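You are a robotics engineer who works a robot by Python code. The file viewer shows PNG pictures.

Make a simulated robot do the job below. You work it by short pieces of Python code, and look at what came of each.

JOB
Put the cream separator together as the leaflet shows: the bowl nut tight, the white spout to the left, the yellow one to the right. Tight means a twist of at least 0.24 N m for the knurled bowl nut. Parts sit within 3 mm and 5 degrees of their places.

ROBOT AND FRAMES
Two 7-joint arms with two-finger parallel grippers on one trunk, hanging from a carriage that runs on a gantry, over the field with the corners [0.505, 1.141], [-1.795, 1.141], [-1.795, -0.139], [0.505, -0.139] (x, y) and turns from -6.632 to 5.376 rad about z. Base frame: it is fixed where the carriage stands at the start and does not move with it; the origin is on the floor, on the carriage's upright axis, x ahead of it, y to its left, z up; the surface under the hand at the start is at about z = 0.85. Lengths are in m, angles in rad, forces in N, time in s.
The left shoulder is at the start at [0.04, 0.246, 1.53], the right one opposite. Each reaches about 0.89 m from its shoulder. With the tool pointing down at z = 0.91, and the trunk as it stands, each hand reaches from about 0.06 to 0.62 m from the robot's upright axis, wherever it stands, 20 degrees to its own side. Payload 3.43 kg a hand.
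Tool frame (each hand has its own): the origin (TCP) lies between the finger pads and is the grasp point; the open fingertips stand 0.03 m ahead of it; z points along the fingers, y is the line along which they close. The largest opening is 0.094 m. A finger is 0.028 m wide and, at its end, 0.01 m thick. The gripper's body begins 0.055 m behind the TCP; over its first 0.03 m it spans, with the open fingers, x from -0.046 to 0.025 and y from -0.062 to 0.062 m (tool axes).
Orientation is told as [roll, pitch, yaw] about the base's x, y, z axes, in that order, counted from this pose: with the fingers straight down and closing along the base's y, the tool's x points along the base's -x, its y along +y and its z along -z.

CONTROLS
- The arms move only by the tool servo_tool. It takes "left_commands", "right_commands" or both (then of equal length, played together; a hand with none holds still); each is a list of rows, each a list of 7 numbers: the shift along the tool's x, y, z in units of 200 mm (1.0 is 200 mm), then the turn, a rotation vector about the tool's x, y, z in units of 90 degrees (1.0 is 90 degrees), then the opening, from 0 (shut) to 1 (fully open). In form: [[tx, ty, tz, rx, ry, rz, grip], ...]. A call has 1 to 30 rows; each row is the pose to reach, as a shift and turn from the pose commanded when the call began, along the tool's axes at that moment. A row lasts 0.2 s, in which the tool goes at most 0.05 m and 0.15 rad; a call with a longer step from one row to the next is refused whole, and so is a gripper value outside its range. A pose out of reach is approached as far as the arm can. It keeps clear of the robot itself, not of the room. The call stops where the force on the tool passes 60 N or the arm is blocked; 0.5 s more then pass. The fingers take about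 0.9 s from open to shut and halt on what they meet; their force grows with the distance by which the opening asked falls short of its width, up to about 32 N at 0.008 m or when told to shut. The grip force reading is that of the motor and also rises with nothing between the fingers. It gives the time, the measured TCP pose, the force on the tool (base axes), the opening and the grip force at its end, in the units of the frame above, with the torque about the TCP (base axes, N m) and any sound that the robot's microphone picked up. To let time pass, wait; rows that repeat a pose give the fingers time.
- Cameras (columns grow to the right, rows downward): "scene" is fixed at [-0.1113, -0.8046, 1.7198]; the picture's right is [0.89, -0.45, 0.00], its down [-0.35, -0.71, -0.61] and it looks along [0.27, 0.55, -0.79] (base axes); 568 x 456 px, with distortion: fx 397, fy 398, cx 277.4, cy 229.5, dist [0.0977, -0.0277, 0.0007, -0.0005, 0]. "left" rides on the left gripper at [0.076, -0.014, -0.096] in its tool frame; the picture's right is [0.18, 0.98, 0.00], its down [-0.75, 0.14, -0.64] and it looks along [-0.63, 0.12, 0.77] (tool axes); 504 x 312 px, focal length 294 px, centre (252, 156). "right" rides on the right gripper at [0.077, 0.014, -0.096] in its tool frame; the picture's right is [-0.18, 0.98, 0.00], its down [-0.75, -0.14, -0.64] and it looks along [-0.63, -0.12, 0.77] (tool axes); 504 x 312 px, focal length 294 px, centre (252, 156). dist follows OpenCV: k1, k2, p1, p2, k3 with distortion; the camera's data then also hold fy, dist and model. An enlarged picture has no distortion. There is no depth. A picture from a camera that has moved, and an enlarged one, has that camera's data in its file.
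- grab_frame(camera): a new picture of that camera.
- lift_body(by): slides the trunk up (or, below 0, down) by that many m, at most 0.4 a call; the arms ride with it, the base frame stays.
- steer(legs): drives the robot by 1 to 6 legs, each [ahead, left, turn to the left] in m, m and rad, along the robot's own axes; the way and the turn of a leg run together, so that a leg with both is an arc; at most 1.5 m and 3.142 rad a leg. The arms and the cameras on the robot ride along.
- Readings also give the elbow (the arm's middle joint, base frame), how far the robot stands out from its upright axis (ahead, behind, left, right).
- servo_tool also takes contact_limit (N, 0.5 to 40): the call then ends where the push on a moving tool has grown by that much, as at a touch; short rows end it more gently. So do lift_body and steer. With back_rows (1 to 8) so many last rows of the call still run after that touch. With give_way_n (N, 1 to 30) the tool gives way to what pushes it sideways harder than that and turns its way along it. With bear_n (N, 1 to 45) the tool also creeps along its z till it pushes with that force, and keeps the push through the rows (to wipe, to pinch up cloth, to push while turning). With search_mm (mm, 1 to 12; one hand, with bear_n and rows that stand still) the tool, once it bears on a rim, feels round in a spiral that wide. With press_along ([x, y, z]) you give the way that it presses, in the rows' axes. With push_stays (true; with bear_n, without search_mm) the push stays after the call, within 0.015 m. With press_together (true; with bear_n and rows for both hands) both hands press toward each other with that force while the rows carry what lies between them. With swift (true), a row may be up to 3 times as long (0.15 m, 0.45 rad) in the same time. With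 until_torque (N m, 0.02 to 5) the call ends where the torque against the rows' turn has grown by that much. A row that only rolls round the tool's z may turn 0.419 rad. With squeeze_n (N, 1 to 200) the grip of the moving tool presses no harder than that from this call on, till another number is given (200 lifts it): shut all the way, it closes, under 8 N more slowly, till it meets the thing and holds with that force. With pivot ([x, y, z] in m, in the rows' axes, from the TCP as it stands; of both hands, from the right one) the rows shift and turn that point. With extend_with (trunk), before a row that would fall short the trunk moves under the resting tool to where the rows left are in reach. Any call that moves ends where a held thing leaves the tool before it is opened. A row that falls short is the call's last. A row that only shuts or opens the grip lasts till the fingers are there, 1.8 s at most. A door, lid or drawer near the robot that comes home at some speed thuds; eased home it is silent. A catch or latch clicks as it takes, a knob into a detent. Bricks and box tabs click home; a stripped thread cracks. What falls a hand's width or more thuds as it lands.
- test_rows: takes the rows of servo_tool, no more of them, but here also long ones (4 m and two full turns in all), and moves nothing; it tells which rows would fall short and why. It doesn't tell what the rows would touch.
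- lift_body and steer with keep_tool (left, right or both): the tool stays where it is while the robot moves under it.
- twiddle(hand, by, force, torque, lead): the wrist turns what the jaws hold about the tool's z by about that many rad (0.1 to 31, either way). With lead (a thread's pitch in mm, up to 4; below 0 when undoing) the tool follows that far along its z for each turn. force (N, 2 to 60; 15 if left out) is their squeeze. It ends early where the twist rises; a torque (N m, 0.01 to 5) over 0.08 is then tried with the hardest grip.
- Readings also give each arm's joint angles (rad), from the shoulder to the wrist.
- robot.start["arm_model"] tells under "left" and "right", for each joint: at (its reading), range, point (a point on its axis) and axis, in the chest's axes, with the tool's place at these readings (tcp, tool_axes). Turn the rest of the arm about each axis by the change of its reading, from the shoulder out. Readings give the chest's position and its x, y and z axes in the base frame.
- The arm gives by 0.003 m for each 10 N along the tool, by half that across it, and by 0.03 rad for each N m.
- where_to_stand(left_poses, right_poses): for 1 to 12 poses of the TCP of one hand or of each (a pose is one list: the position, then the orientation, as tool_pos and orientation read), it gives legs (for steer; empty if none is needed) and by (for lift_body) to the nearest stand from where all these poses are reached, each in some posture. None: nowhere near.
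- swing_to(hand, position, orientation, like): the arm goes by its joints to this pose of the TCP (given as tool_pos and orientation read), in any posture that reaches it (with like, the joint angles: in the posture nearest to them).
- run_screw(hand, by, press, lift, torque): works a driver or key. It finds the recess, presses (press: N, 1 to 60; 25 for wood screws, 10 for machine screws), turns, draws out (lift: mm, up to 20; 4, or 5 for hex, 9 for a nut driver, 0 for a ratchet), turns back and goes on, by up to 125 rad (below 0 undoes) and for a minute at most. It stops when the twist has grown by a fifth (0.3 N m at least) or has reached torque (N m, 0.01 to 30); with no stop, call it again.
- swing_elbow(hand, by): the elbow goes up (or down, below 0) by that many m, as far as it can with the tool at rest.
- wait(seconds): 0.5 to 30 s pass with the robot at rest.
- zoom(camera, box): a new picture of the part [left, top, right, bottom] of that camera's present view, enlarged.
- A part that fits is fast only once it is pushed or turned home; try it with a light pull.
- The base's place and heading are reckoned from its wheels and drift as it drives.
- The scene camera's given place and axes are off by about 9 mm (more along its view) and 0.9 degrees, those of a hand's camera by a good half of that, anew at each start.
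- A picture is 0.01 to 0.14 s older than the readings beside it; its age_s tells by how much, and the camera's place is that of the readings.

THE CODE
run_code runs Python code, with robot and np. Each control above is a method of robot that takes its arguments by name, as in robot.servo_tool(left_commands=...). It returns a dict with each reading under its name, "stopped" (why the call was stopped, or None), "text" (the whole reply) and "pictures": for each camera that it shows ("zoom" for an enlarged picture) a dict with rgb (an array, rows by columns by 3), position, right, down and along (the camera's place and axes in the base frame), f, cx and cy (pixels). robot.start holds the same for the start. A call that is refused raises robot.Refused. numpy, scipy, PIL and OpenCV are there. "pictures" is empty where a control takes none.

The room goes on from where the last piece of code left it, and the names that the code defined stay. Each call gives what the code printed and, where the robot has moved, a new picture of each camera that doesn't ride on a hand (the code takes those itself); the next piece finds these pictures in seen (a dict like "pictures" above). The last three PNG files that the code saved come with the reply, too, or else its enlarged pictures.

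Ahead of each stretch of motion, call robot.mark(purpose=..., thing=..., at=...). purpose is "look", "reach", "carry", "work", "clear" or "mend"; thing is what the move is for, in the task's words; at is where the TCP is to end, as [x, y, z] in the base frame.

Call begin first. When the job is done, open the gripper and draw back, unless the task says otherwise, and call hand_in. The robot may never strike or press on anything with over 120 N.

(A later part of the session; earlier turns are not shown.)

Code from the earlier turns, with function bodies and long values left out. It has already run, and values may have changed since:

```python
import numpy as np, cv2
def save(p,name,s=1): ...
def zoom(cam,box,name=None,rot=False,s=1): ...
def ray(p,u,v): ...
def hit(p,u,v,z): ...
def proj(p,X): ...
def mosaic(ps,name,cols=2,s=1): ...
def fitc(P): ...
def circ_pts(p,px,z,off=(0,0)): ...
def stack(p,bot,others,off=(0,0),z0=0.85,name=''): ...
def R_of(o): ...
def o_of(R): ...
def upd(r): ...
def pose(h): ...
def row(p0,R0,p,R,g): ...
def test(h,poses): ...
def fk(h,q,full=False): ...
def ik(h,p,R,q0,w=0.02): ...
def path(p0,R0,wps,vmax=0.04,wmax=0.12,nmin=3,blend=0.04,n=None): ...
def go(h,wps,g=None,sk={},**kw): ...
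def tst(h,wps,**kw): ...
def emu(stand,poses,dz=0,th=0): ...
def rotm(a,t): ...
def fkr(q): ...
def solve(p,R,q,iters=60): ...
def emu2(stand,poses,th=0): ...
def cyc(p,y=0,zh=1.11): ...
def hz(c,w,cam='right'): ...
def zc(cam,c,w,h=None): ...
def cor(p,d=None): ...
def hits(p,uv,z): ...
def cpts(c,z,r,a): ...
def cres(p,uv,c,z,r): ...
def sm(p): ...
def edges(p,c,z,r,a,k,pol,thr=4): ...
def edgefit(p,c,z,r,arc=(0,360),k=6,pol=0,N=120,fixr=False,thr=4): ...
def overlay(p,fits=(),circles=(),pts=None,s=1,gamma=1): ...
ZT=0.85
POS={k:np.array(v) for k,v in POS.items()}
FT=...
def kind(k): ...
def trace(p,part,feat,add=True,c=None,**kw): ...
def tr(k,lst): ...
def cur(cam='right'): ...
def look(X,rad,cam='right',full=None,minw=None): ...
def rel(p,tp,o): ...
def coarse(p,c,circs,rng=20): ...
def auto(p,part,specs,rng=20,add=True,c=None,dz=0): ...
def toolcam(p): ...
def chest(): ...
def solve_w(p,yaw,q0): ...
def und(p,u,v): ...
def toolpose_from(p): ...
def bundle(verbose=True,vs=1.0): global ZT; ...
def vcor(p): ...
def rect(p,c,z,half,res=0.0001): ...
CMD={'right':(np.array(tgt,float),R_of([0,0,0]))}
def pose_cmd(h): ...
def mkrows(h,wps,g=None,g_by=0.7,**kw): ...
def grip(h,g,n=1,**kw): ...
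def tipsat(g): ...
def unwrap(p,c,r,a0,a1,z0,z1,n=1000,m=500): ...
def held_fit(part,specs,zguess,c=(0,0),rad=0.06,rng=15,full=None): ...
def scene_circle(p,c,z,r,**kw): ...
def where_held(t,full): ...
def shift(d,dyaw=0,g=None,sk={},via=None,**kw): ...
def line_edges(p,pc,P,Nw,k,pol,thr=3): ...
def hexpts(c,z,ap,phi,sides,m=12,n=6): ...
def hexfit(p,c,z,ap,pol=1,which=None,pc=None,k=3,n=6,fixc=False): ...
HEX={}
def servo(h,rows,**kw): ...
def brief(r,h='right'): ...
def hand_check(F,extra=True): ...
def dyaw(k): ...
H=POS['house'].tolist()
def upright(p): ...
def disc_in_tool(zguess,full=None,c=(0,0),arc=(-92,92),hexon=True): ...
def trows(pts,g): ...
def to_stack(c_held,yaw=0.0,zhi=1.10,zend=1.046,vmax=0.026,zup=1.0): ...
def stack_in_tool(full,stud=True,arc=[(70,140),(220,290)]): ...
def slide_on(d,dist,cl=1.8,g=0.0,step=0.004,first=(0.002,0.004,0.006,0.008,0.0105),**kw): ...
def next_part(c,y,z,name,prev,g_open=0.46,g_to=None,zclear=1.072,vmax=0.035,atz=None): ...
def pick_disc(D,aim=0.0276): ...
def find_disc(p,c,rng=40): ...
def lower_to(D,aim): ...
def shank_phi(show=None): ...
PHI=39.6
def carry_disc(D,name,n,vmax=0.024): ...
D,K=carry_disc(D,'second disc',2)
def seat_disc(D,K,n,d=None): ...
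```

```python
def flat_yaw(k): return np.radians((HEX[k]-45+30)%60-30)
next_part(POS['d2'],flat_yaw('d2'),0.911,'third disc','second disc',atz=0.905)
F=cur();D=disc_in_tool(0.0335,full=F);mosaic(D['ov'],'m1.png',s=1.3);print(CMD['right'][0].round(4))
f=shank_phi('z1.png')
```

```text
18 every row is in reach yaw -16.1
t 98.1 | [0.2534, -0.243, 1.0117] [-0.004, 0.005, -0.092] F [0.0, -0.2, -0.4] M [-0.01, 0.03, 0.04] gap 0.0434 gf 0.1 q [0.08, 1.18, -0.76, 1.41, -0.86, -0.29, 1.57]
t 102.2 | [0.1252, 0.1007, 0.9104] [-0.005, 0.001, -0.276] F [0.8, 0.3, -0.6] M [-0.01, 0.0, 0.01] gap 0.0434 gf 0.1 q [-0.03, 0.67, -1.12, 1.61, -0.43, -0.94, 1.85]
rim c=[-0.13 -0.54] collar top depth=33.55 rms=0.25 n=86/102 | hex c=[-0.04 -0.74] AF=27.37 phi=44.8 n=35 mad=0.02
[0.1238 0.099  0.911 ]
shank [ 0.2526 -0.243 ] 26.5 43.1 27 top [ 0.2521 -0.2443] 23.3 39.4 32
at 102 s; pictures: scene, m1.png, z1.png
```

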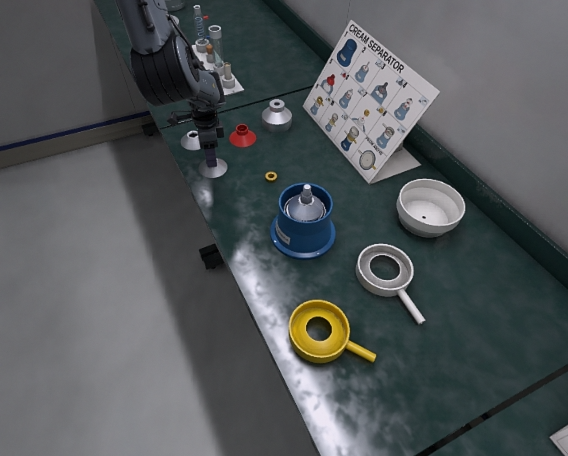

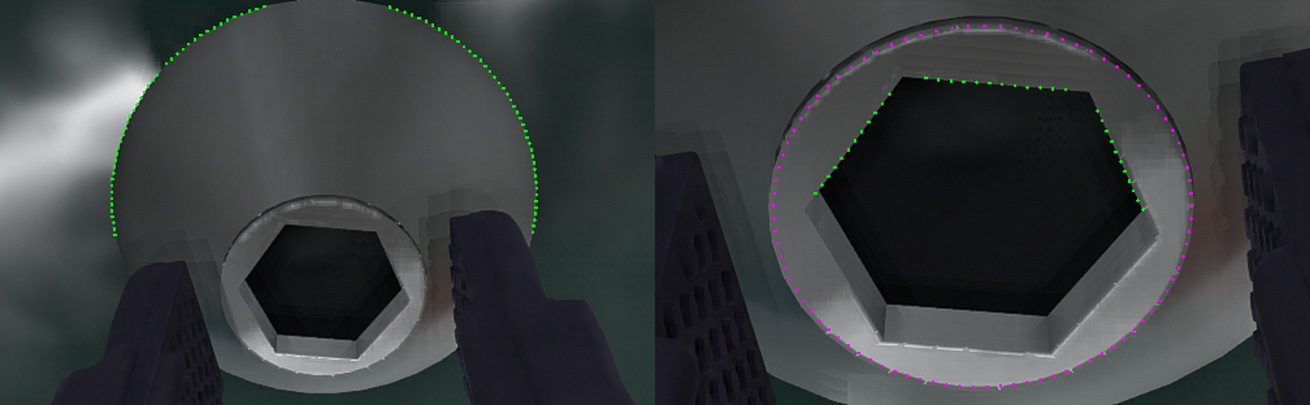

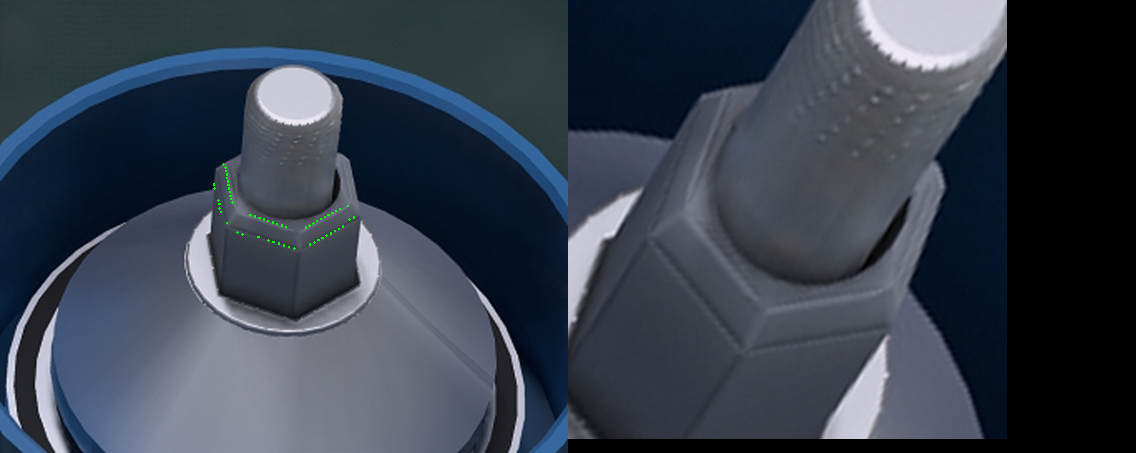

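```python
def lower_level(D,aim,rv=(0,0,0),g=0.46):
    dz=D['z']-aim;dx,dy=D['c'];R0=CMD['right'][1];w=R0.T@np.array(rv)/(np.pi/2)
    rows=trows([(dx*s,dy*s,-dz*t) for s,t in((0.8,0.45),(1,0.85),(1,1))],g)
    for r_,s in zip(rows,(0.7,1,1)): r_[3:6]=list(w*s)
    servo('right',rows)
    F=cur();return disc_in_tool(aim,full=F,hexon=False)
def close_disc(D,aim=0.0276):
    e=D['z']-aim;ey=D['c'][1];assert abs(e)<0.0015 and abs(ey)<0.0015
    e=e if abs(e)>0.00025 else 0;ey=ey if abs(ey)>0.0005 else 0
    if e or ey: servo('right',trows([(0,ey,-e),(0,ey,-e)],[0.46,0.0]),squeeze_n=9)
    else: grip('right',0.0,squeeze_n=9)
    F=cur();D=disc_in_tool(0.0278,full=F);mosaic(D['ov'],'m1.png',s=1.3);return D
D=lower_level(D,0.0277,(0.004,0,0));D=close_disc(D)
```

```text
t 103.0 | [0.1249, 0.0998, 0.9056] [0.003, 0.001, -0.284] F [-0.1, 0.1, -0.3] M [0.0, 0.0, 0.0] gap 0.0434 gf 0.0 q [-0.03, 0.67, -1.13, 1.59, -0.41, -0.92, 1.84]
rim c=[-0.13  0.41] collar top depth=28.23 rms=0.22 n=96/102
t 104.3 | [0.1249, 0.0993, 0.9053] [0.0, 0.001, -0.282] F [-0.8, -0.6, 0.8] M [-0.04, 0.02, -0.03] gap 0.0365 gf 6.4 q [-0.03, 0.67, -1.13, 1.58, -0.41, -0.92, 1.83]
rim c=[-0.47  0.04] collar top depth=27.83 rms=0.22 n=94/102 | hex c=[-0.28  0.05] AF=27.41 phi=45.0 n=34 mad=0.01
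at 104 s; pictures: scene, m1.png
```

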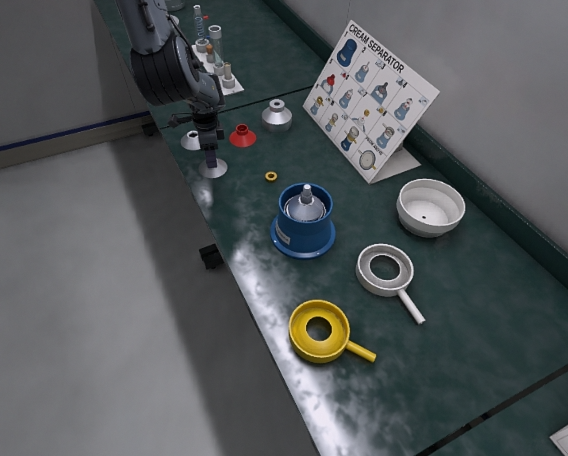

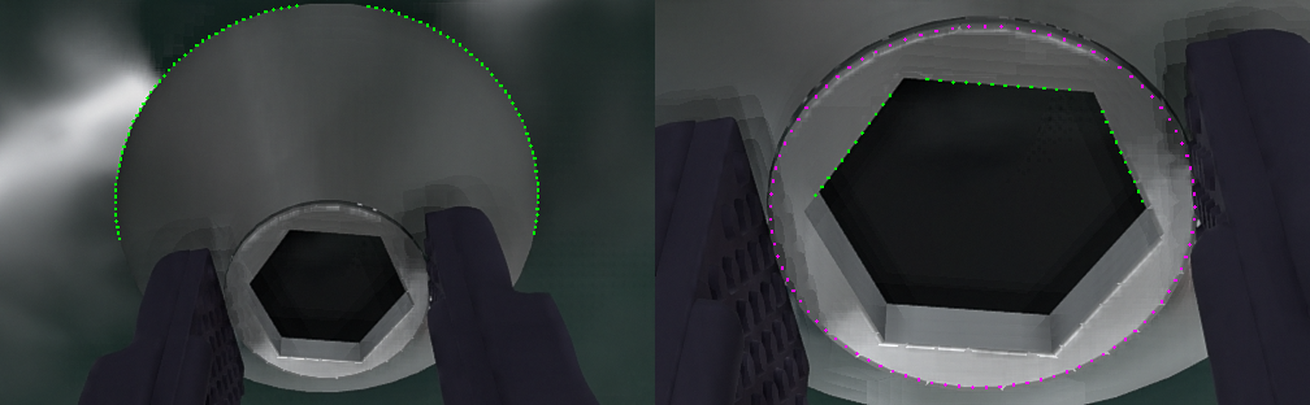

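```python
def ease_up(D,name,n):
    robot.mark(purpose='carry',thing=name,at=H+[1.0065+0.005*(n-1)])
    r=servo('right',trows([(0,0,z) for z in(0.001,0.004,0.010)],0.0))
    F=cur();D2=disc_in_tool(0.0278,full=F)
    assert not r['stopped'] and D2['z']<0.0282
    return D2
D=ease_up(D,'third disc',3)
D,K=carry_disc(D,'third disc',3,vmax=0.028)
```

```text
t 105.4 | [0.1238, 0.099, 0.9127] [0.002, 0.001, -0.282] F [0.6, -0.6, -1.1] M [-0.02, -0.01, -0.02] gap 0.0365 gf 6.6 q [-0.02, 0.68, -1.13, 1.62, -0.43, -0.93, 1.87]
rim c=[-0.5   0.08] collar top depth=27.90 rms=0.21 n=90/102 | hex c=[-0.29  0.06] AF=27.38 phi=44.9 n=34 mad=0.00
22 every row is in reach
t 110.2 | [0.252, -0.2452, 1.0458] [-0.001, 0.001, -0.093] F [-0.1, -0.2, -0.7] M [-0.01, 0.0, 0.01] gap 0.0365 gf 6.2 q [0.03, 1.26, -0.69, 1.52, -0.9, -0.28, 1.64]
rim c=[-0.4   0.03] collar top depth=27.75 rms=0.21 n=86/102 | hex c=[-0.57  0.1 ] AF=27.20 phi=44.9 n=35 mad=0.00
housing rim [ -0.56   0.71 -69.88] (pred [ -1.3  -0.3 -70.1]) n=57/76 | stud [-0.55  1.21] r=7.51 n=102 rms=0.43
at 110 s; pictures: scene, m1.png
```

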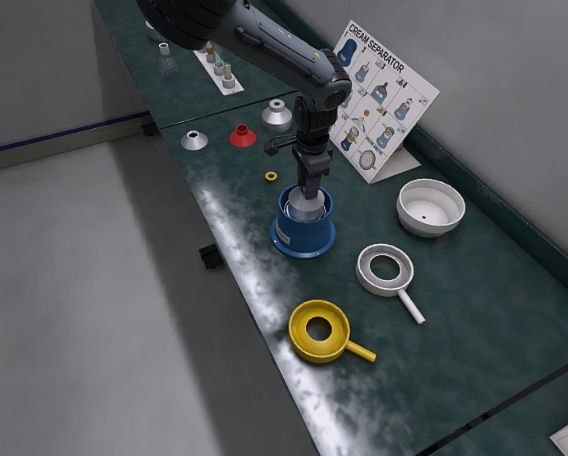

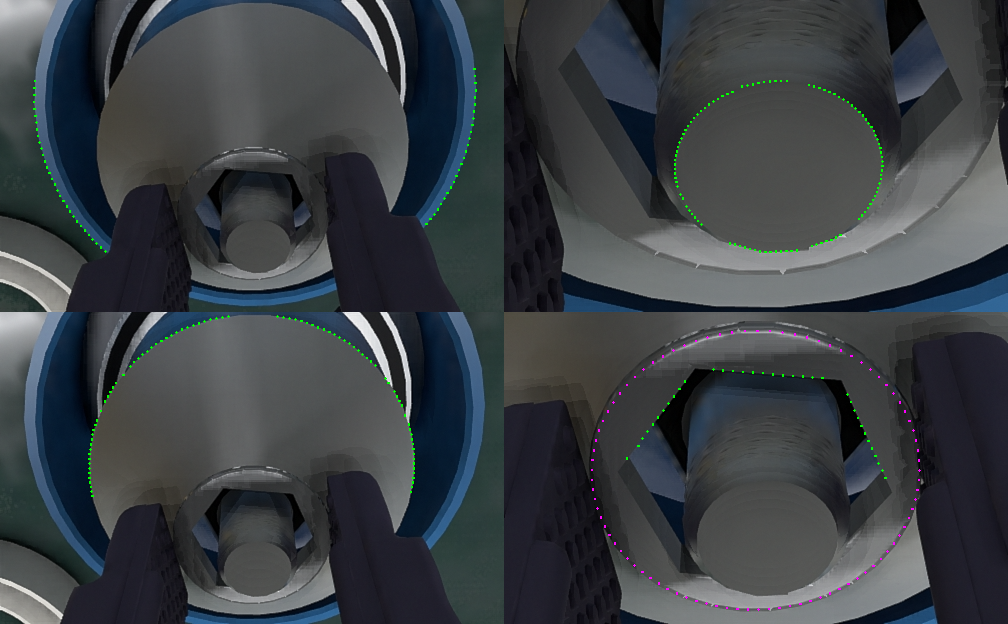

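```python
zt=seat_disc(D,K,3,d=(0.0002,0.0006))
```

```text
collar top now 1.0185 travel 0.0305 lateral [0.2 0.6]
t 113.0 | [0.2533, -0.2433, 1.0178] [-0.001, 0.001, -0.093] F [0.1, -0.6, 0.1] M [0.02, -0.04, 0.01] gap 0.0365 gf 6.8 q [0.05, 1.19, -0.71, 1.43, -0.88, -0.3, 1.57]
    ["stopped in row 12 (right hand): the force on the tool changed by as much as was asked; the commanded pose now lies on the row's line, as far along as the tool got"]
rim c=[-0.58  0.06] collar top depth=27.64 rms=0.29 n=77/102
housing rim [ -0.84  -0.72 -41.77] (pred [ -1.1  -1.6 -41.7]) n=54/76
collar top z 0.9905 expected 0.988
at 113 s; pictures: scene, R1.png
```

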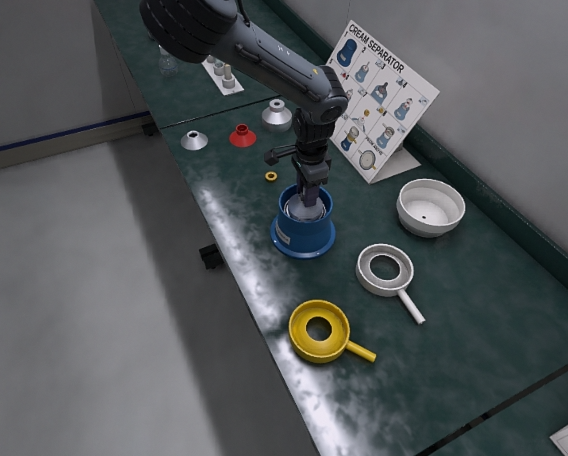

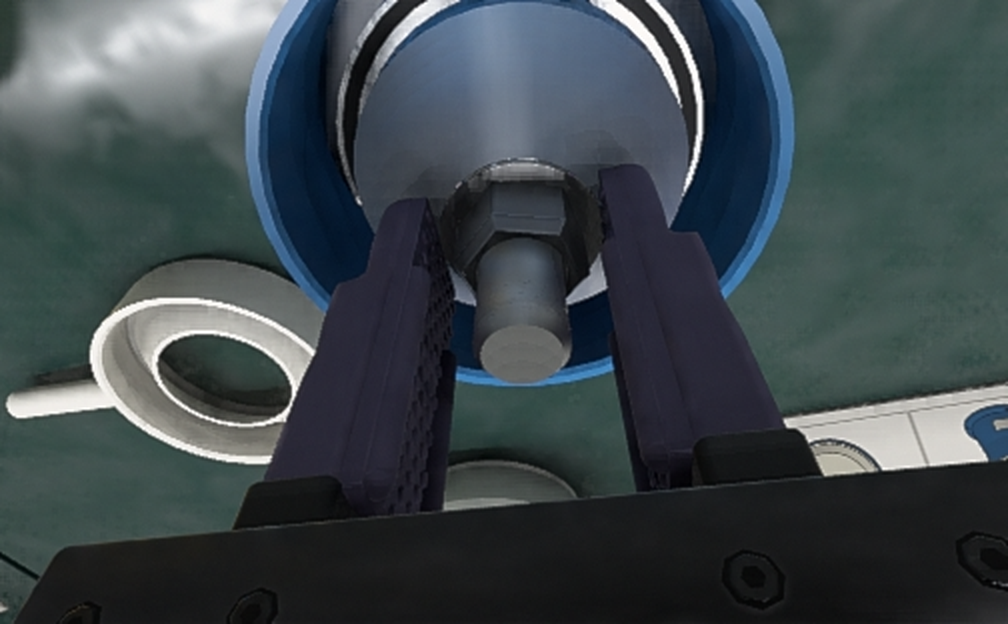

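```python
PITCH=0.006
next_part(POS['d1'],flat_yaw('d1'),0.911,'fourth disc','third disc',atz=0.905,vmax=0.04)
F=cur();D=disc_in_tool(0.0335,full=F);mosaic(D['ov'],'m1.png',s=1.3);print(CMD['right'][0].round(4),o_of(toolpose_from(F)[1]).round(4))
f=shank_phi('z1.png')
```

```text
19 every row is in reach yaw 6.8
t 113.5 | [0.2533, -0.2433, 1.0178] [-0.001, 0.001, -0.093] F [-0.6, -0.3, 0.1] M [0.02, 0.0, 0.01] gap 0.0434 gf 0.1 q [0.05, 1.19, -0.71, 1.43, -0.88, -0.3, 1.57]
t 117.8 | [0.1156, 0.2393, 0.9111] [-0.001, -0.001, 0.112] F [-0.7, -0.2, -0.2] M [0.01, 0.0, -0.01] gap 0.0434 gf 0.1 q [0.18, 0.38, -1.41, 1.45, -0.49, -1.06, 1.75]
rim c=[-1.57  1.95] collar top depth=34.02 rms=0.21 n=76/102 | hex c=[-1.39  1.91] AF=27.39 phi=45.4 n=33 mad=0.00
[0.1137 0.2414 0.911 ] [-0.0014 -0.0021  0.1159]
shank [ 0.2522 -0.2434] 25.1 43.6 25 top [ 0.2518 -0.2436] 23.1 39.5 32
at 118 s; pictures: scene, m1.png, z1.png
```

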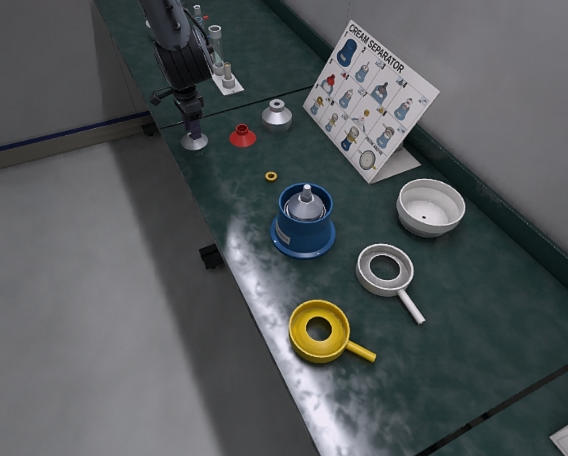

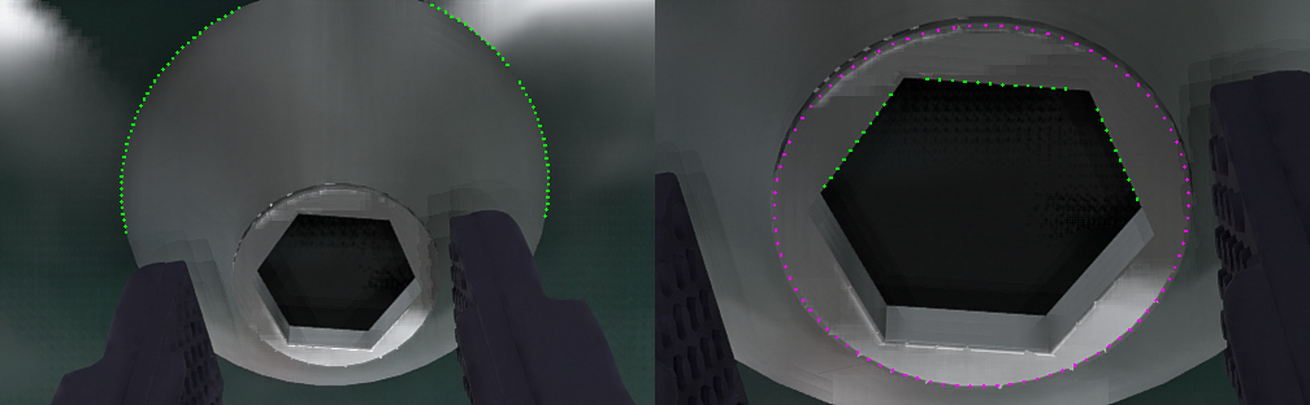

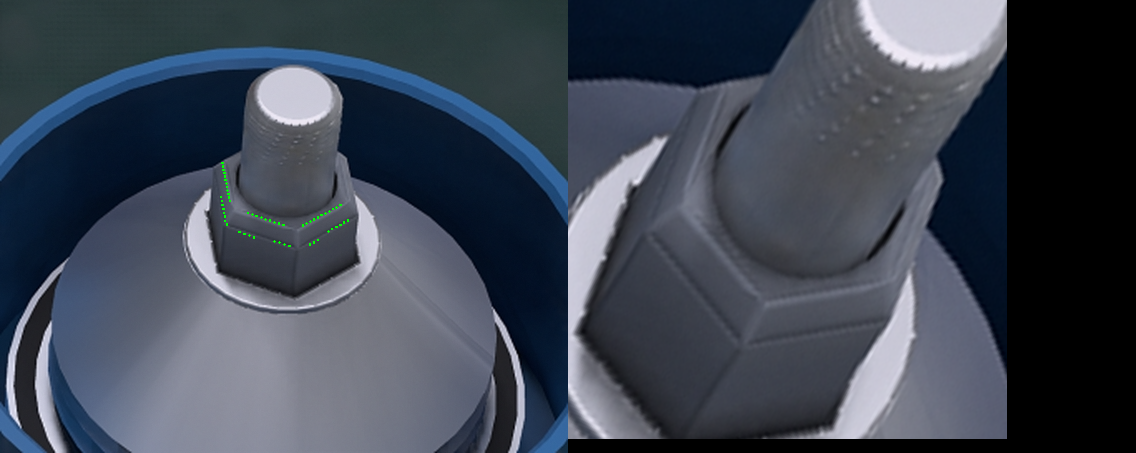

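```python
D1=dict(D);D1['c']=D['c']*0.3
D=lower_level(D1,0.0277,(0,0,0));D=close_disc(D)
```

```text
t 118.6 | [0.1144, 0.2419, 0.9036] [-0.001, -0.001, 0.112] F [0.4, 0.2, -0.3] M [0.01, 0.04, 0.03] gap 0.0434 gf 0.1 q [0.18, 0.36, -1.43, 1.42, -0.47, -1.04, 1.74]
rim c=[-0.48 -0.39] collar top depth=26.31 rms=0.23 n=101/102
t 119.7 | [0.115, 0.2421, 0.9046] [-0.001, -0.001, 0.112] F [1.2, -0.1, 0.8] M [-0.03, 0.0, 0.0] gap 0.0363 gf 6.1 q [0.18, 0.36, -1.42, 1.43, -0.47, -1.04, 1.74]
rim c=[-0.65  0.11] collar top depth=27.82 rms=0.21 n=91/102 | hex c=[-0.44  0.08] AF=27.40 phi=45.0 n=36 mad=0.01
at 120 s; pictures: scene, m1.png
```

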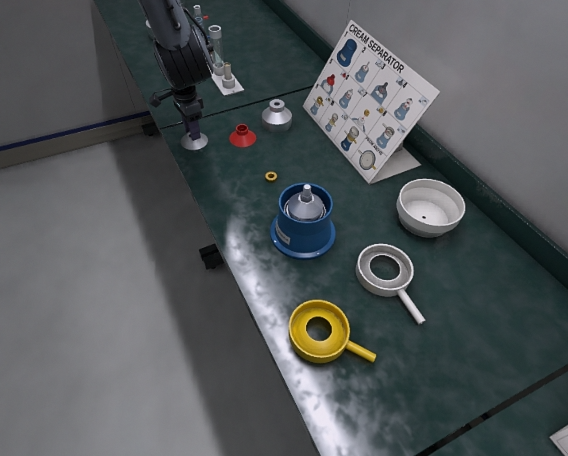

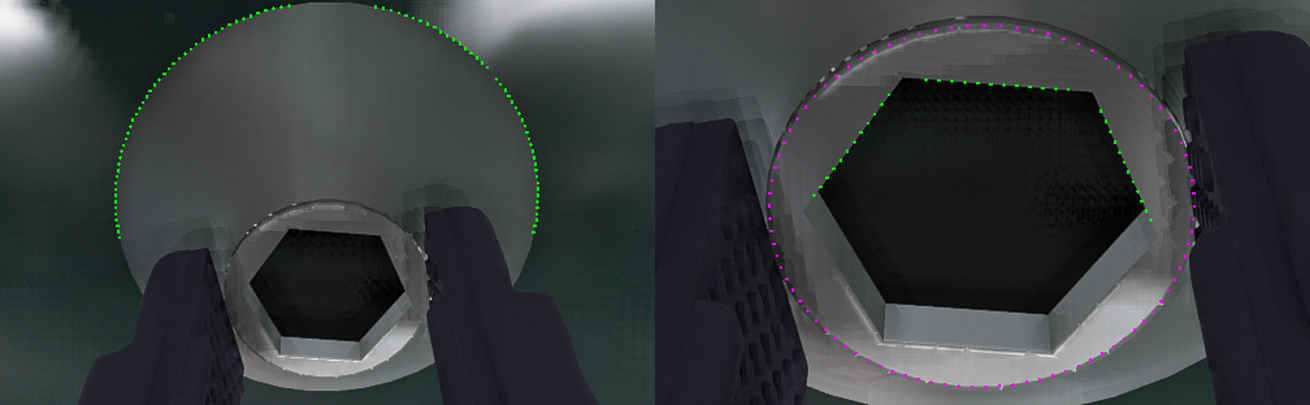

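```python
def ease_up(D,name,n):
    robot.mark(purpose='carry',thing=name,at=H+[1.006+PITCH*(n-1)])
    r=servo('right',trows([(0,0,z) for z in(0.001,0.004,0.010)],0.0))
    F=cur();D2=disc_in_tool(0.0278,full=F)
    assert not r['stopped'] and D2['z']<0.0282
    return D2
def carry_disc(D,name,n,vmax=0.024):
    r=to_stack(D['c'],yaw=np.radians((PHI-D['phi']+30)%60-30),vmax=vmax)
    assert not r['stopped']
    F=cur();D=disc_in_tool(0.028,full=F);K=stack_in_tool(F);mosaic(K['ov']+D['ov'],'m1.png',s=1.0)
    return D,K
D=ease_up(D,'fourth disc',4)
D,K=carry_disc(D,'fourth disc',4,vmax=0.03)
```

```text
t 120.8 | [0.1144, 0.2411, 0.9141] [-0.001, -0.001, 0.112] F [0.4, -0.5, 0.1] M [0.0, 0.04, 0.02] gap 0.0363 gf 5.7 q [0.17, 0.38, -1.4, 1.47, -0.49, -1.07, 1.74]
rim c=[-0.69  0.07] collar top depth=27.77 rms=0.20 n=91/102 | hex c=[-0.51  0.08] AF=27.33 phi=44.9 n=33 mad=0.02
25 every row is in reach
t 126.1 | [0.2523, -0.2442, 1.0473] [-0.001, 0.0, -0.09] F [0.7, -1.1, -0.5] M [-0.01, 0.08, 0.0] gap 0.0363 gf 6.5 q [0.01, 1.26, -0.65, 1.52, -0.92, -0.29, 1.63]
rim c=[-0.57  0.05] collar top depth=27.70 rms=0.24 n=85/102 | hex c=[-0.69  0.09] AF=27.24 phi=44.8 n=29 mad=0.02
housing rim [ -0.4    0.66 -71.55] (pred [ -0.9  -0.1 -71.6]) n=57/76 | stud [-0.61  1.08] r=7.52 n=97 rms=0.47
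at 126 s; pictures: scene, m1.png
```

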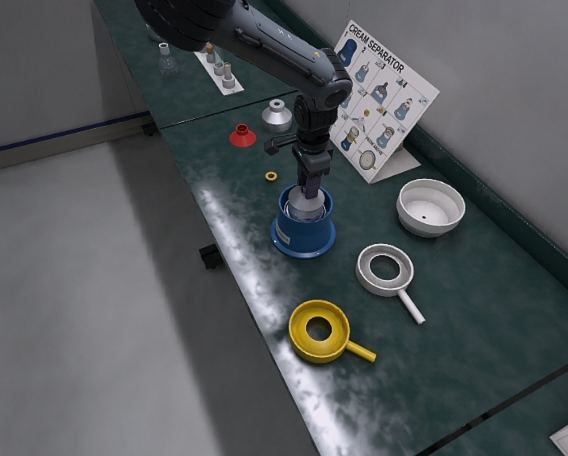

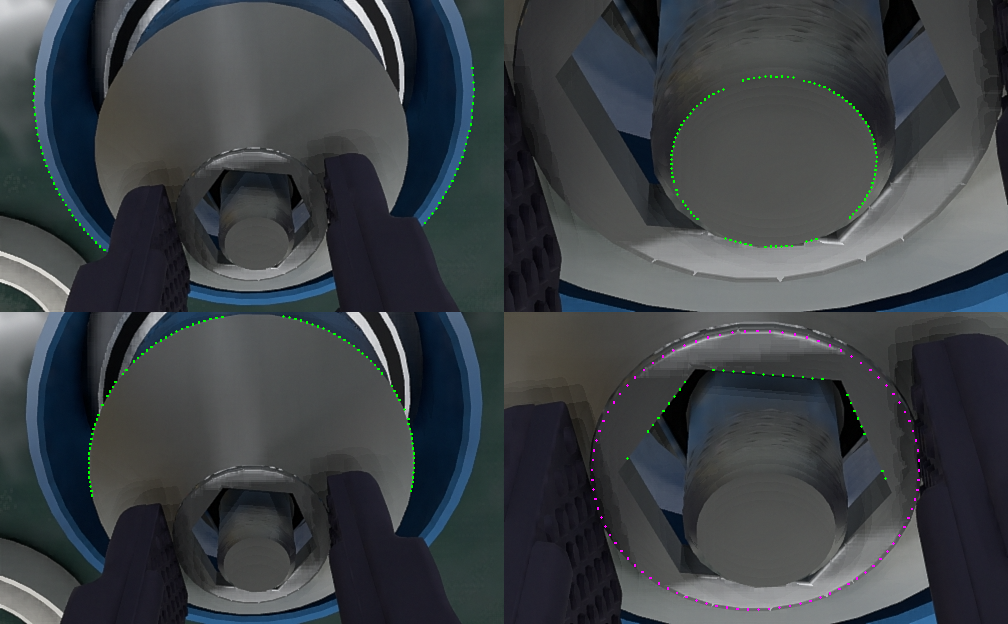

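```python
def seat_disc(D,K,n,d=(0,0)):
    ztop=ZT+FT['house.out'][0]-K['rim'][2]-D['z'];ze=0.9782+PITCH*(n-1)
    dist=ztop-ze
    print('collar top now',round(ztop,4),'travel',round(dist,4))
    zs_=[0.002,0.004,0.006,0.008,0.0105]
    while zs_[-1]<dist-0.007: zs_.append(zs_[-1]+0.004)
    zs_=[z for z in zs_ if z<dist-0.0035]+[dist-0.002,dist-0.0008,dist,dist+0.0006]
    r=servo('right',trows([(d[0],d[1],-z) for z in zs_],0.0),contact_limit=2.0)
    F=cur();D=disc_in_tool(0.0278,full=F,hexon=False);K=stack_in_tool(F,stud=False)
    zt=ZT+FT['house.out'][0]-K['rim'][2]-D['z'];print('collar top z',round(zt,4),'expected',ze);save(F,'R1.png',2)
    return zt
zt=seat_disc(D,K,4,d=(0.0001,0.0002))
```

```text
collar top now 1.0202 travel 0.024
t 128.7 | [0.2535, -0.2442, 1.0234] [-0.001, 0.0, -0.09] F [0.3, -0.2, 0.5] M [0.02, 0.0, 0.03] gap 0.0363 gf 6.2 q [0.03, 1.19, -0.67, 1.44, -0.9, -0.3, 1.57]
    ["stopped in row 10 (right hand): the force on the tool changed by as much as was asked; the commanded pose now lies on the row's line, as far along as the tool got"]
rim c=[-0.98  0.14] collar top depth=27.62 rms=0.29 n=70/102
housing rim [ -1.42   0.67 -47.84] (pred [ -2.1   0.7 -47.7]) n=55/76
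collar top z 0.9965 expected 0.9962
at 129 s; pictures: scene, R1.png
```

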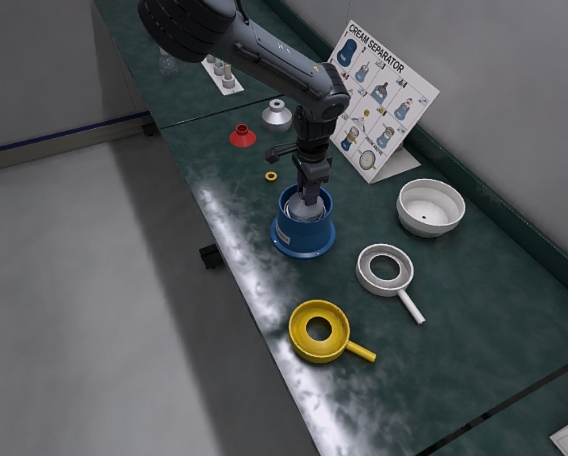

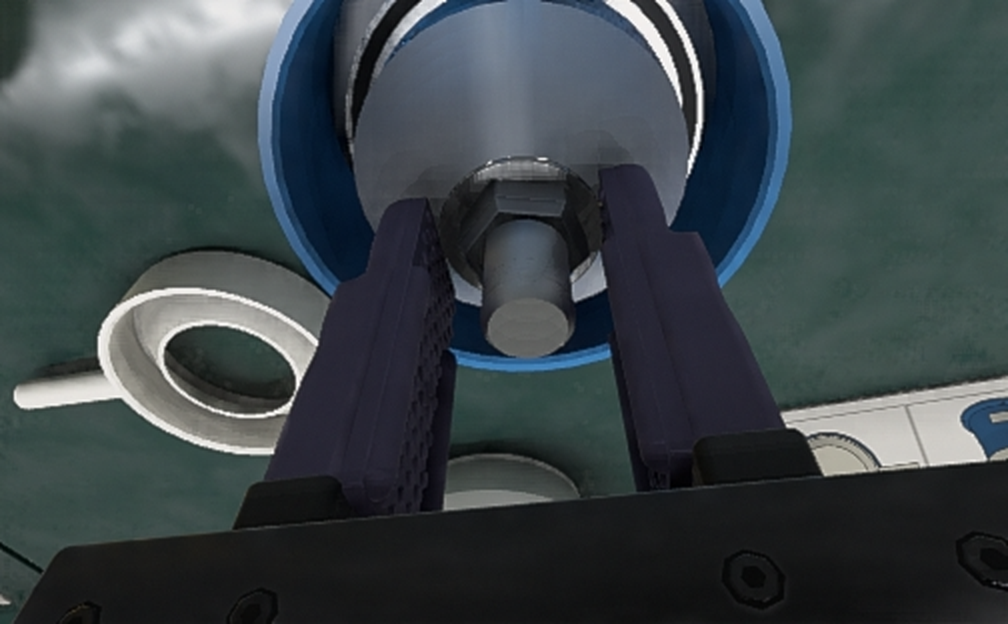

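```python
HEX['red']=14.7
next_part(POS['red'],np.radians(-0.3),0.908,'red top disc','fourth disc',g_open=0.55,vmax=0.04)
F=cur();save(F,'R1.png',2);print(CMD['right'][0].round(4))
rspec=[('bot',dict(arc=(-92,92))),('top',dict(pol=-1,arc=(-180,180)))]
hr,ovl=held_fit('red',rspec,0.0565,full=F,rad=0.05,rng=20)
tp,R=toolpose_from(F);pz=upright(look(tp+R@[hr[0],hr[1],hr[2]-0.033],0.021,full=F))
mosaic([ovl,overlay(pz,gamma=0.7)],'m1.png',s=1.3)
f=shank_phi('z1.png')
```

```text
18 every row is in reach yaw -0.3
t 129.4 | [0.2531, -0.244, 1.0235] [-0.001, 0.0, -0.09] F [0.2, 0.9, 1.0] M [0.01, -0.04, 0.0] gap 0.0513 gf 0.1 q [0.03, 1.19, -0.67, 1.44, -0.9, -0.3, 1.57]
t 133.5 | [0.2626, 0.1882, 0.9083] [-0.006, 0.0, -0.007] F [-1.0, 0.1, 0.2] M [0.0, -0.01, -0.01] gap 0.0513 gf 0.0 q [0.3, 0.34, -1.12, 1.23, -0.73, -0.92, 1.73]
[0.2622 0.1881 0.908 ]
held red tool xyz [ 0.32  0.06 56.47] rms 0.69 [(51, 61, [0.5, 0.1], np.float64(43.85)), (40, 120, [0.3, -0.1], np.float64(19.24))]
shank [ 0.2521 -0.2442] 25.1 24.8 17 top [ 0.2523 -0.2435] 22.0 31.6 32
at 133 s; pictures: scene, R1.png, m1.png, z1.png
```

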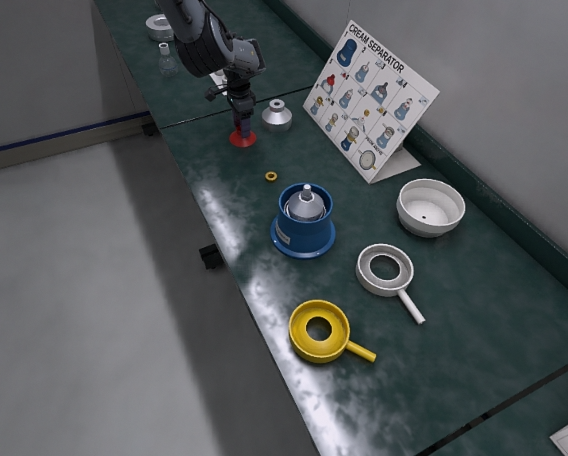

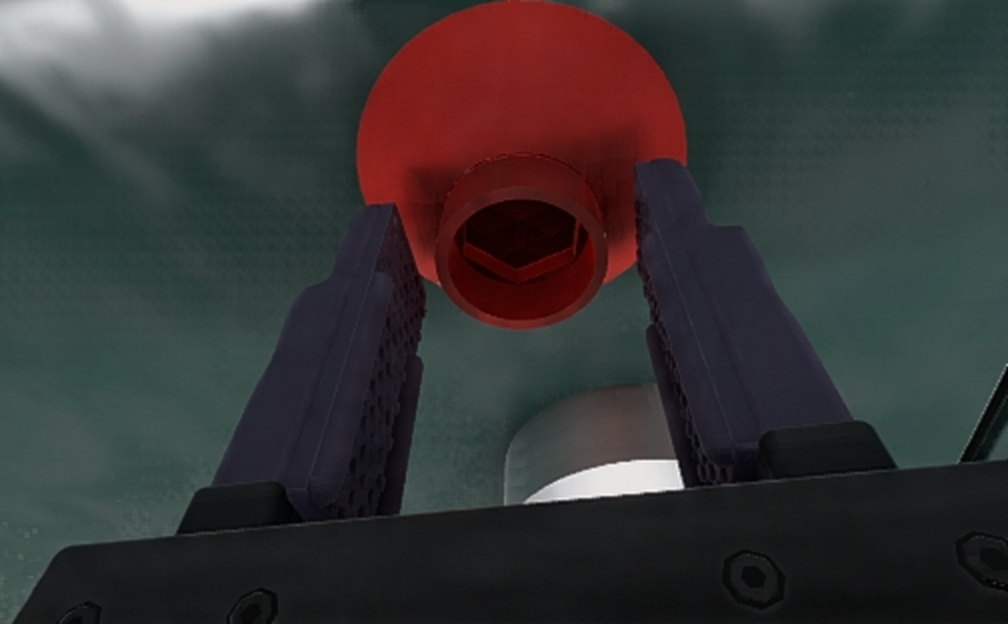

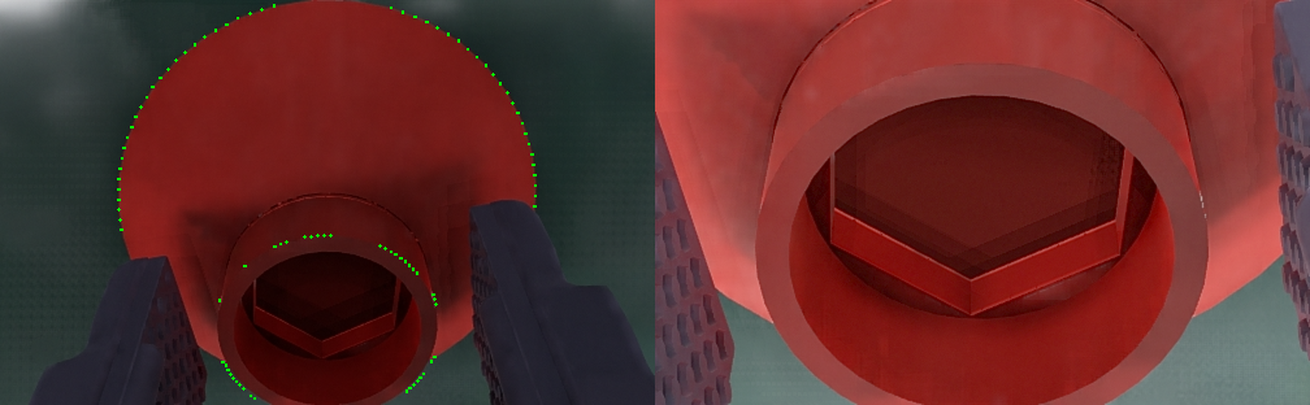

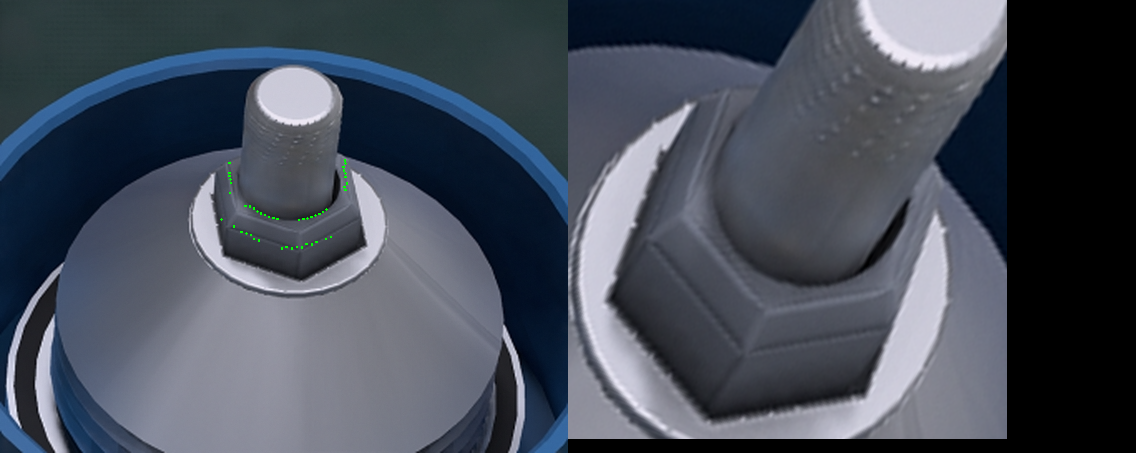

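```python
grip('right',0.0,squeeze_n=14)
F=cur()
rspec=[('bot',dict(arc=(-92,92)))]
hr,ovl=held_fit('red',rspec,0.0565,full=F,rad=0.05,rng=10)
tp,R=toolpose_from(F);pz=upright(look(tp+R@[hr[0],hr[1],hr[2]-0.028],0.019,full=F))
cu=np.array([-hr[0],hr[1]])
hs=[hexfit(pz,cu,-(hr[2]-dh),0.01365,pol=0,which=lambda a:a>100,pc=cor(pz),k=3,fixc=True) for dh in(0.0258,0.0198)]
for h in hs: print((h['c']*1000).round(2),round(h['ap']*2000,2),round(h['phi'],1),h['n'],h['rms'])
mosaic([overlay(pz,hs,gamma=0.7),rect(pz,cu,-(hr[2]-0.0258),0.02,0.000125)],'m1.png',s=1.5)
```

```text
t 135.2 | [0.2626, 0.188, 0.9082] [-0.007, 0.002, -0.006] F [0.2, 0.4, 0.5] M [-0.02, -0.03, 0.05] gap 0.0364 gf 12.1 q [0.3, 0.34, -1.12, 1.23, -0.73, -0.92, 1.73]
held red tool xyz [ 0.21  0.26 56.89] rms 0.24 [(53, 61, [0.4, 0.3], np.float64(43.9))]
[-0.21  0.26] 27.67 17.2 24 0.03435271951085766
[-0.21  0.26] 27.45 17.1 24 0.02803771919003724
at 135 s; pictures: scene, m1.png
```

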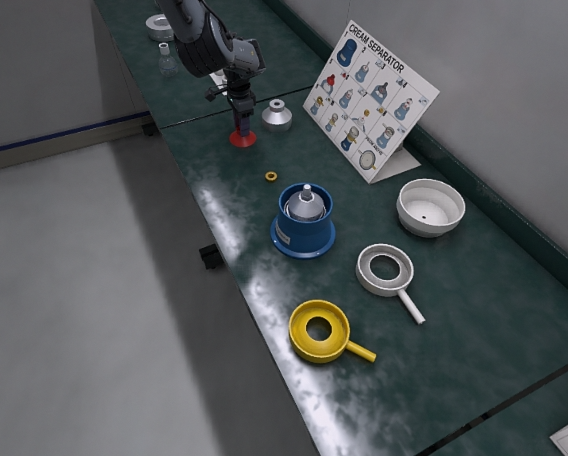

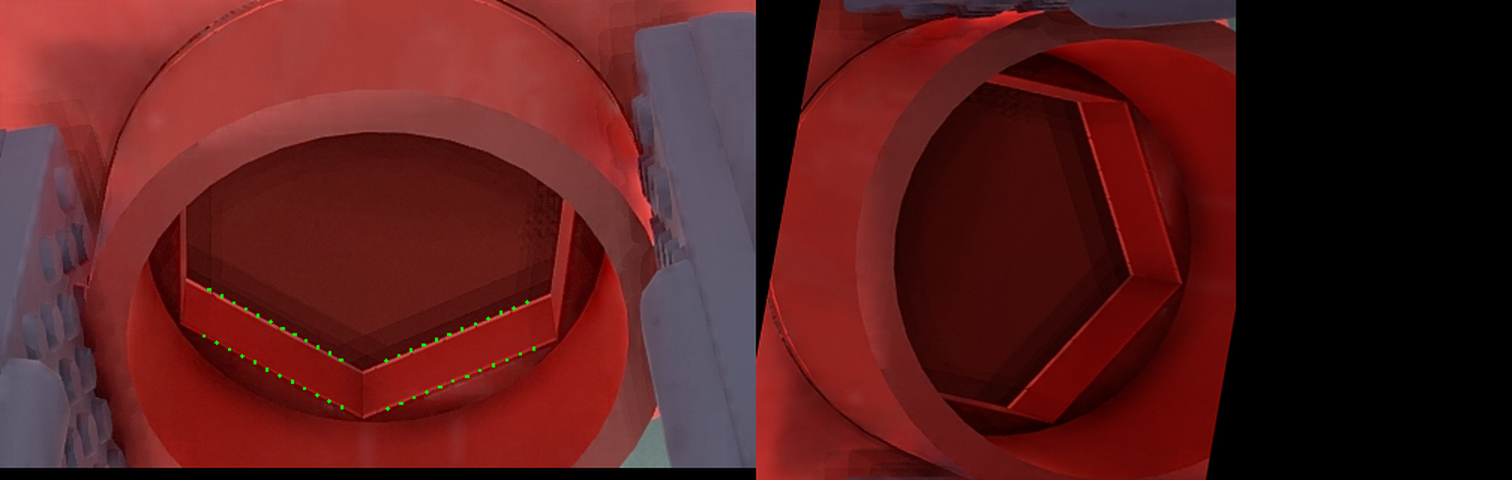

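```python
robot.mark(purpose='carry',thing='red top disc',at=H+[1.0336])
r=to_stack(cu,yaw=np.radians(39.5-17.1),zhi=1.103,zend=1.05,vmax=0.036)
F=cur();hr,ovl=held_fit('red',rspec,0.0569,full=F,rad=0.05,rng=10);cu=np.array([-hr[0],hr[1]])
K=stack_in_tool(F)
tp,R=toolpose_from(F);pz=upright(look(tp+R@[hr[0],hr[1],hr[2]-0.028],0.019,full=F))
mosaic(K['ov']+[ovl,overlay(pz,gamma=0.7)],'m1.png');print(CMD['right'][0].round(4),tp.round(4),o_of(R).round(4))
```

```text
19 every row is in reach
t 139.4 | [0.2529, -0.2433, 1.0503] [-0.004, -0.002, 0.388] F [0.0, 0.8, 0.0] M [0.02, -0.01, 0.02] gap 0.0364 gf 12.0 q [0.04, 1.28, -0.71, 1.54, -0.9, -0.28, 1.18]
held red tool xyz [ 0.23  0.29 56.78] rms 0.3 [(51, 61, [0.2, 0.3], np.float64(44.06))]
housing rim [ -2.44  -0.8  -74.46] (pred [ -2.6  -1.4 -75. ]) n=59/76 | stud [-1.87 -0.46] r=7.51 n=88 rms=0.34
[ 0.2523 -0.2443  1.05  ] [ 0.2535 -0.2417  1.0513] [-0.004  -0.0035  0.3921]
at 139 s; pictures: scene, m1.png
```

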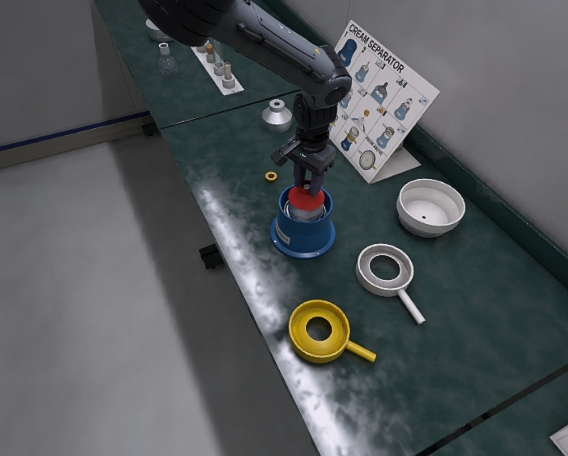

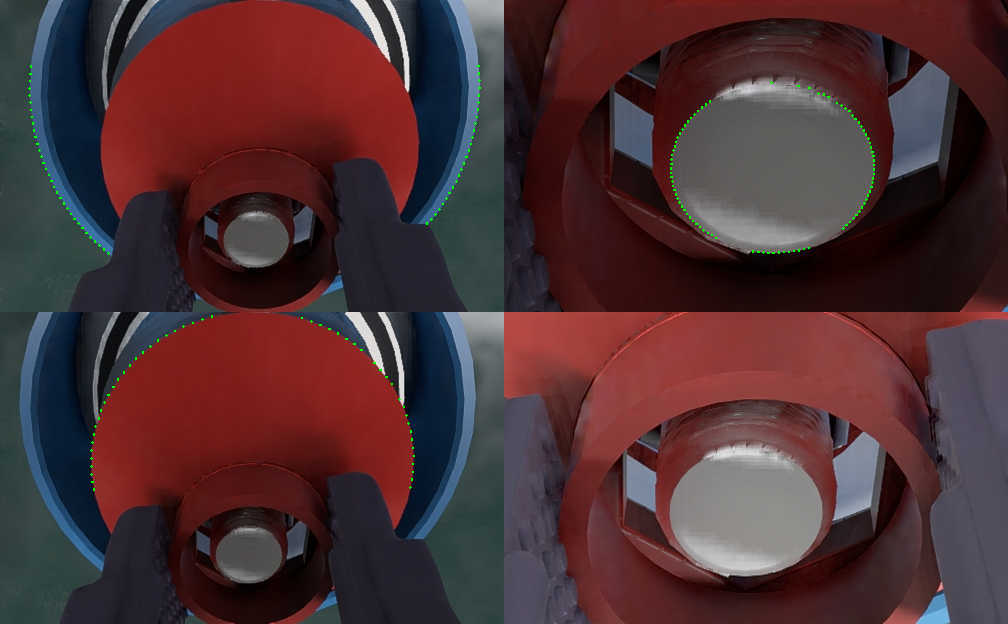

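```python
dist=(ZT+FT['house.out'][0]-K['rim'][2]-hr[2]+0.0258)-1.0025;print(dist)
zs_=[0.001,0.003,0.005,0.007,0.009,0.012,dist-0.002,dist-0.0008,dist,dist+0.0008]
r=servo('right',trows([(-0.0007,-0.0004,-z) for z in zs_],0.0),contact_limit=2.5)
F=cur();hr,ovl=held_fit('red',rspec,0.0569,full=F,rad=0.05,rng=10);K=stack_in_tool(F,stud=False)
print('hub top z',round(ZT+FT['house.out'][0]-K['rim'][2]-hr[2]+0.0258,4),'expected 1.0025');save(F,'R1.png',2)
```

```text
0.017304005288782065
t 142.0 | [0.2537, -0.2452, 1.0331] [-0.004, -0.002, 0.388] F [-0.1, 0.2, -0.4] M [-0.01, 0.04, -0.01] gap 0.0364 gf 12.6 q [0.04, 1.24, -0.72, 1.48, -0.88, -0.28, 1.13]
    ["stopped in row 10 (right hand): the force on the tool changed by as much as was asked; the commanded pose now lies on the row's line, as far along as the tool got"]
held red tool xyz [ 0.28  0.27 56.77] rms 0.4 [(49, 61, [0.2, 0.3], np.float64(44.05))]
housing rim [ -0.09   1.24 -57.13] (pred [  0.5   0.3 -56.2]) n=55/76
hub top z 1.0025 expected 1.0025
at 142 s; pictures: scene, R1.png
```

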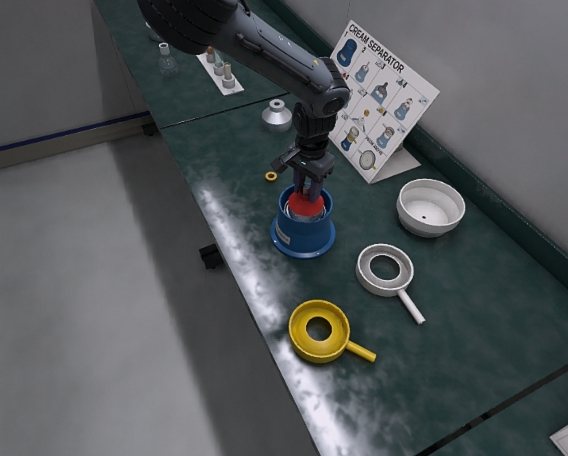

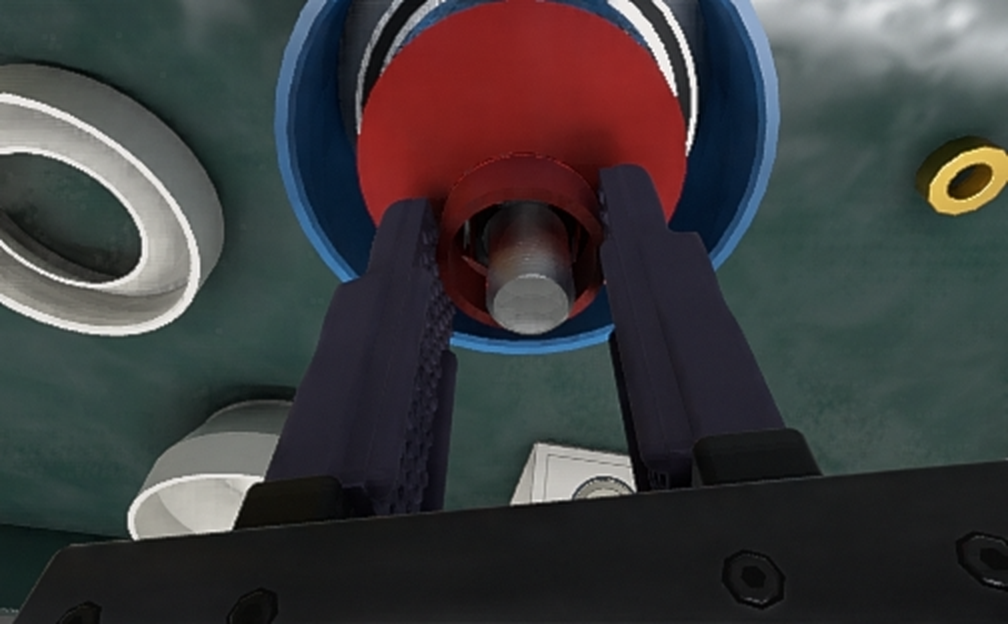

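```python
pn=look(list(POS['nut'])+[ZT+0.011],0.025,full=F);fn=auto(pn,'nut',[('hole',dict(pol=1))],rng=15)
ph_=look(H+[ZT+0.125],0.07,full=F);auto(ph_,'house',[('out',dict(pol=-1,arc=[(70,140),(220,290)]))],rng=8)
pw=look(list(POS['white'])+[ZT+0.03],0.08,full=F);auto(pw,'white',[('top',dict(pol=-1)),('hole',dict(pol=1))],rng=12)
bundle(0);print(POS['nut'].round(4),np.round(FT['nut.hole'],4),POS['house'].round(4),POS['hood'].round(4),round(ZT,4))
H=POS['house'].tolist()
next_part(POS['hood'],0.0,0.9415,'bowl hood','red top disc',g_open=0.55,g_to=0.68,vmax=0.04)
F=cur();save(F,'R1.png',2);print(CMD['right'][0].round(4))
hspec=[('top',dict(pol=-1)),('hole',dict(pol=1))]
hh,ovl=held_fit('hood',hspec,0.014,full=F,rad=0.032,rng=30)
S=cur('scene');zs=look(H+[0.99],0.06,'scene',full=S)
mosaic([ovl,overlay(pn,fn),zs],'m1.png')
```

```text
nut.hole c=[ 0.2644 -0.0204] r=0.0096 rms=0.37 n=110/120
house.out c=[ 0.2508 -0.2438] r=0.0656 rms=0.19 n=33/46
white.top c=[ 0.3685 -0.4433] r=0.0661 rms=0.17 n=72/120
white.hole c=[ 0.3685 -0.4433] r=0.0363 rms=0.10 n=89/120
[ 0.2652 -0.0198] [0.0111 0.0097] [ 0.2518 -0.2441] [0.3976 0.2092] 0.8511
18 every row is in reach yaw 0.0
t 142.8 | [0.2537, -0.2453, 1.0331] [-0.004, -0.002, 0.388] F [-0.4, 0.5, -0.4] M [-0.01, -0.01, -0.02] gap 0.0511 gf 0.0 q [0.04, 1.24, -0.72, 1.48, -0.88, -0.28, 1.13]
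t 146.9 | [0.3992, 0.2085, 0.9395] [0.001, -0.001, 0.003] F [0.9, 1.1, 0.5] M [0.0, 0.03, 0.03] gap 0.0635 gf 0.1 q [0.56, 0.12, -1.02, 0.8, -0.85, -0.83, 1.62]
[0.3976 0.2092 0.9415]
held hood tool xyz [ 0.  0. 14.] rms 1.88 [(102, 120, [0.1, -0.0], np.float64(24.45)), (118, 120, [0.0, -0.0], np.float64(9.94))]
at 147 s; pictures: scene, R1.png, m1.png
```

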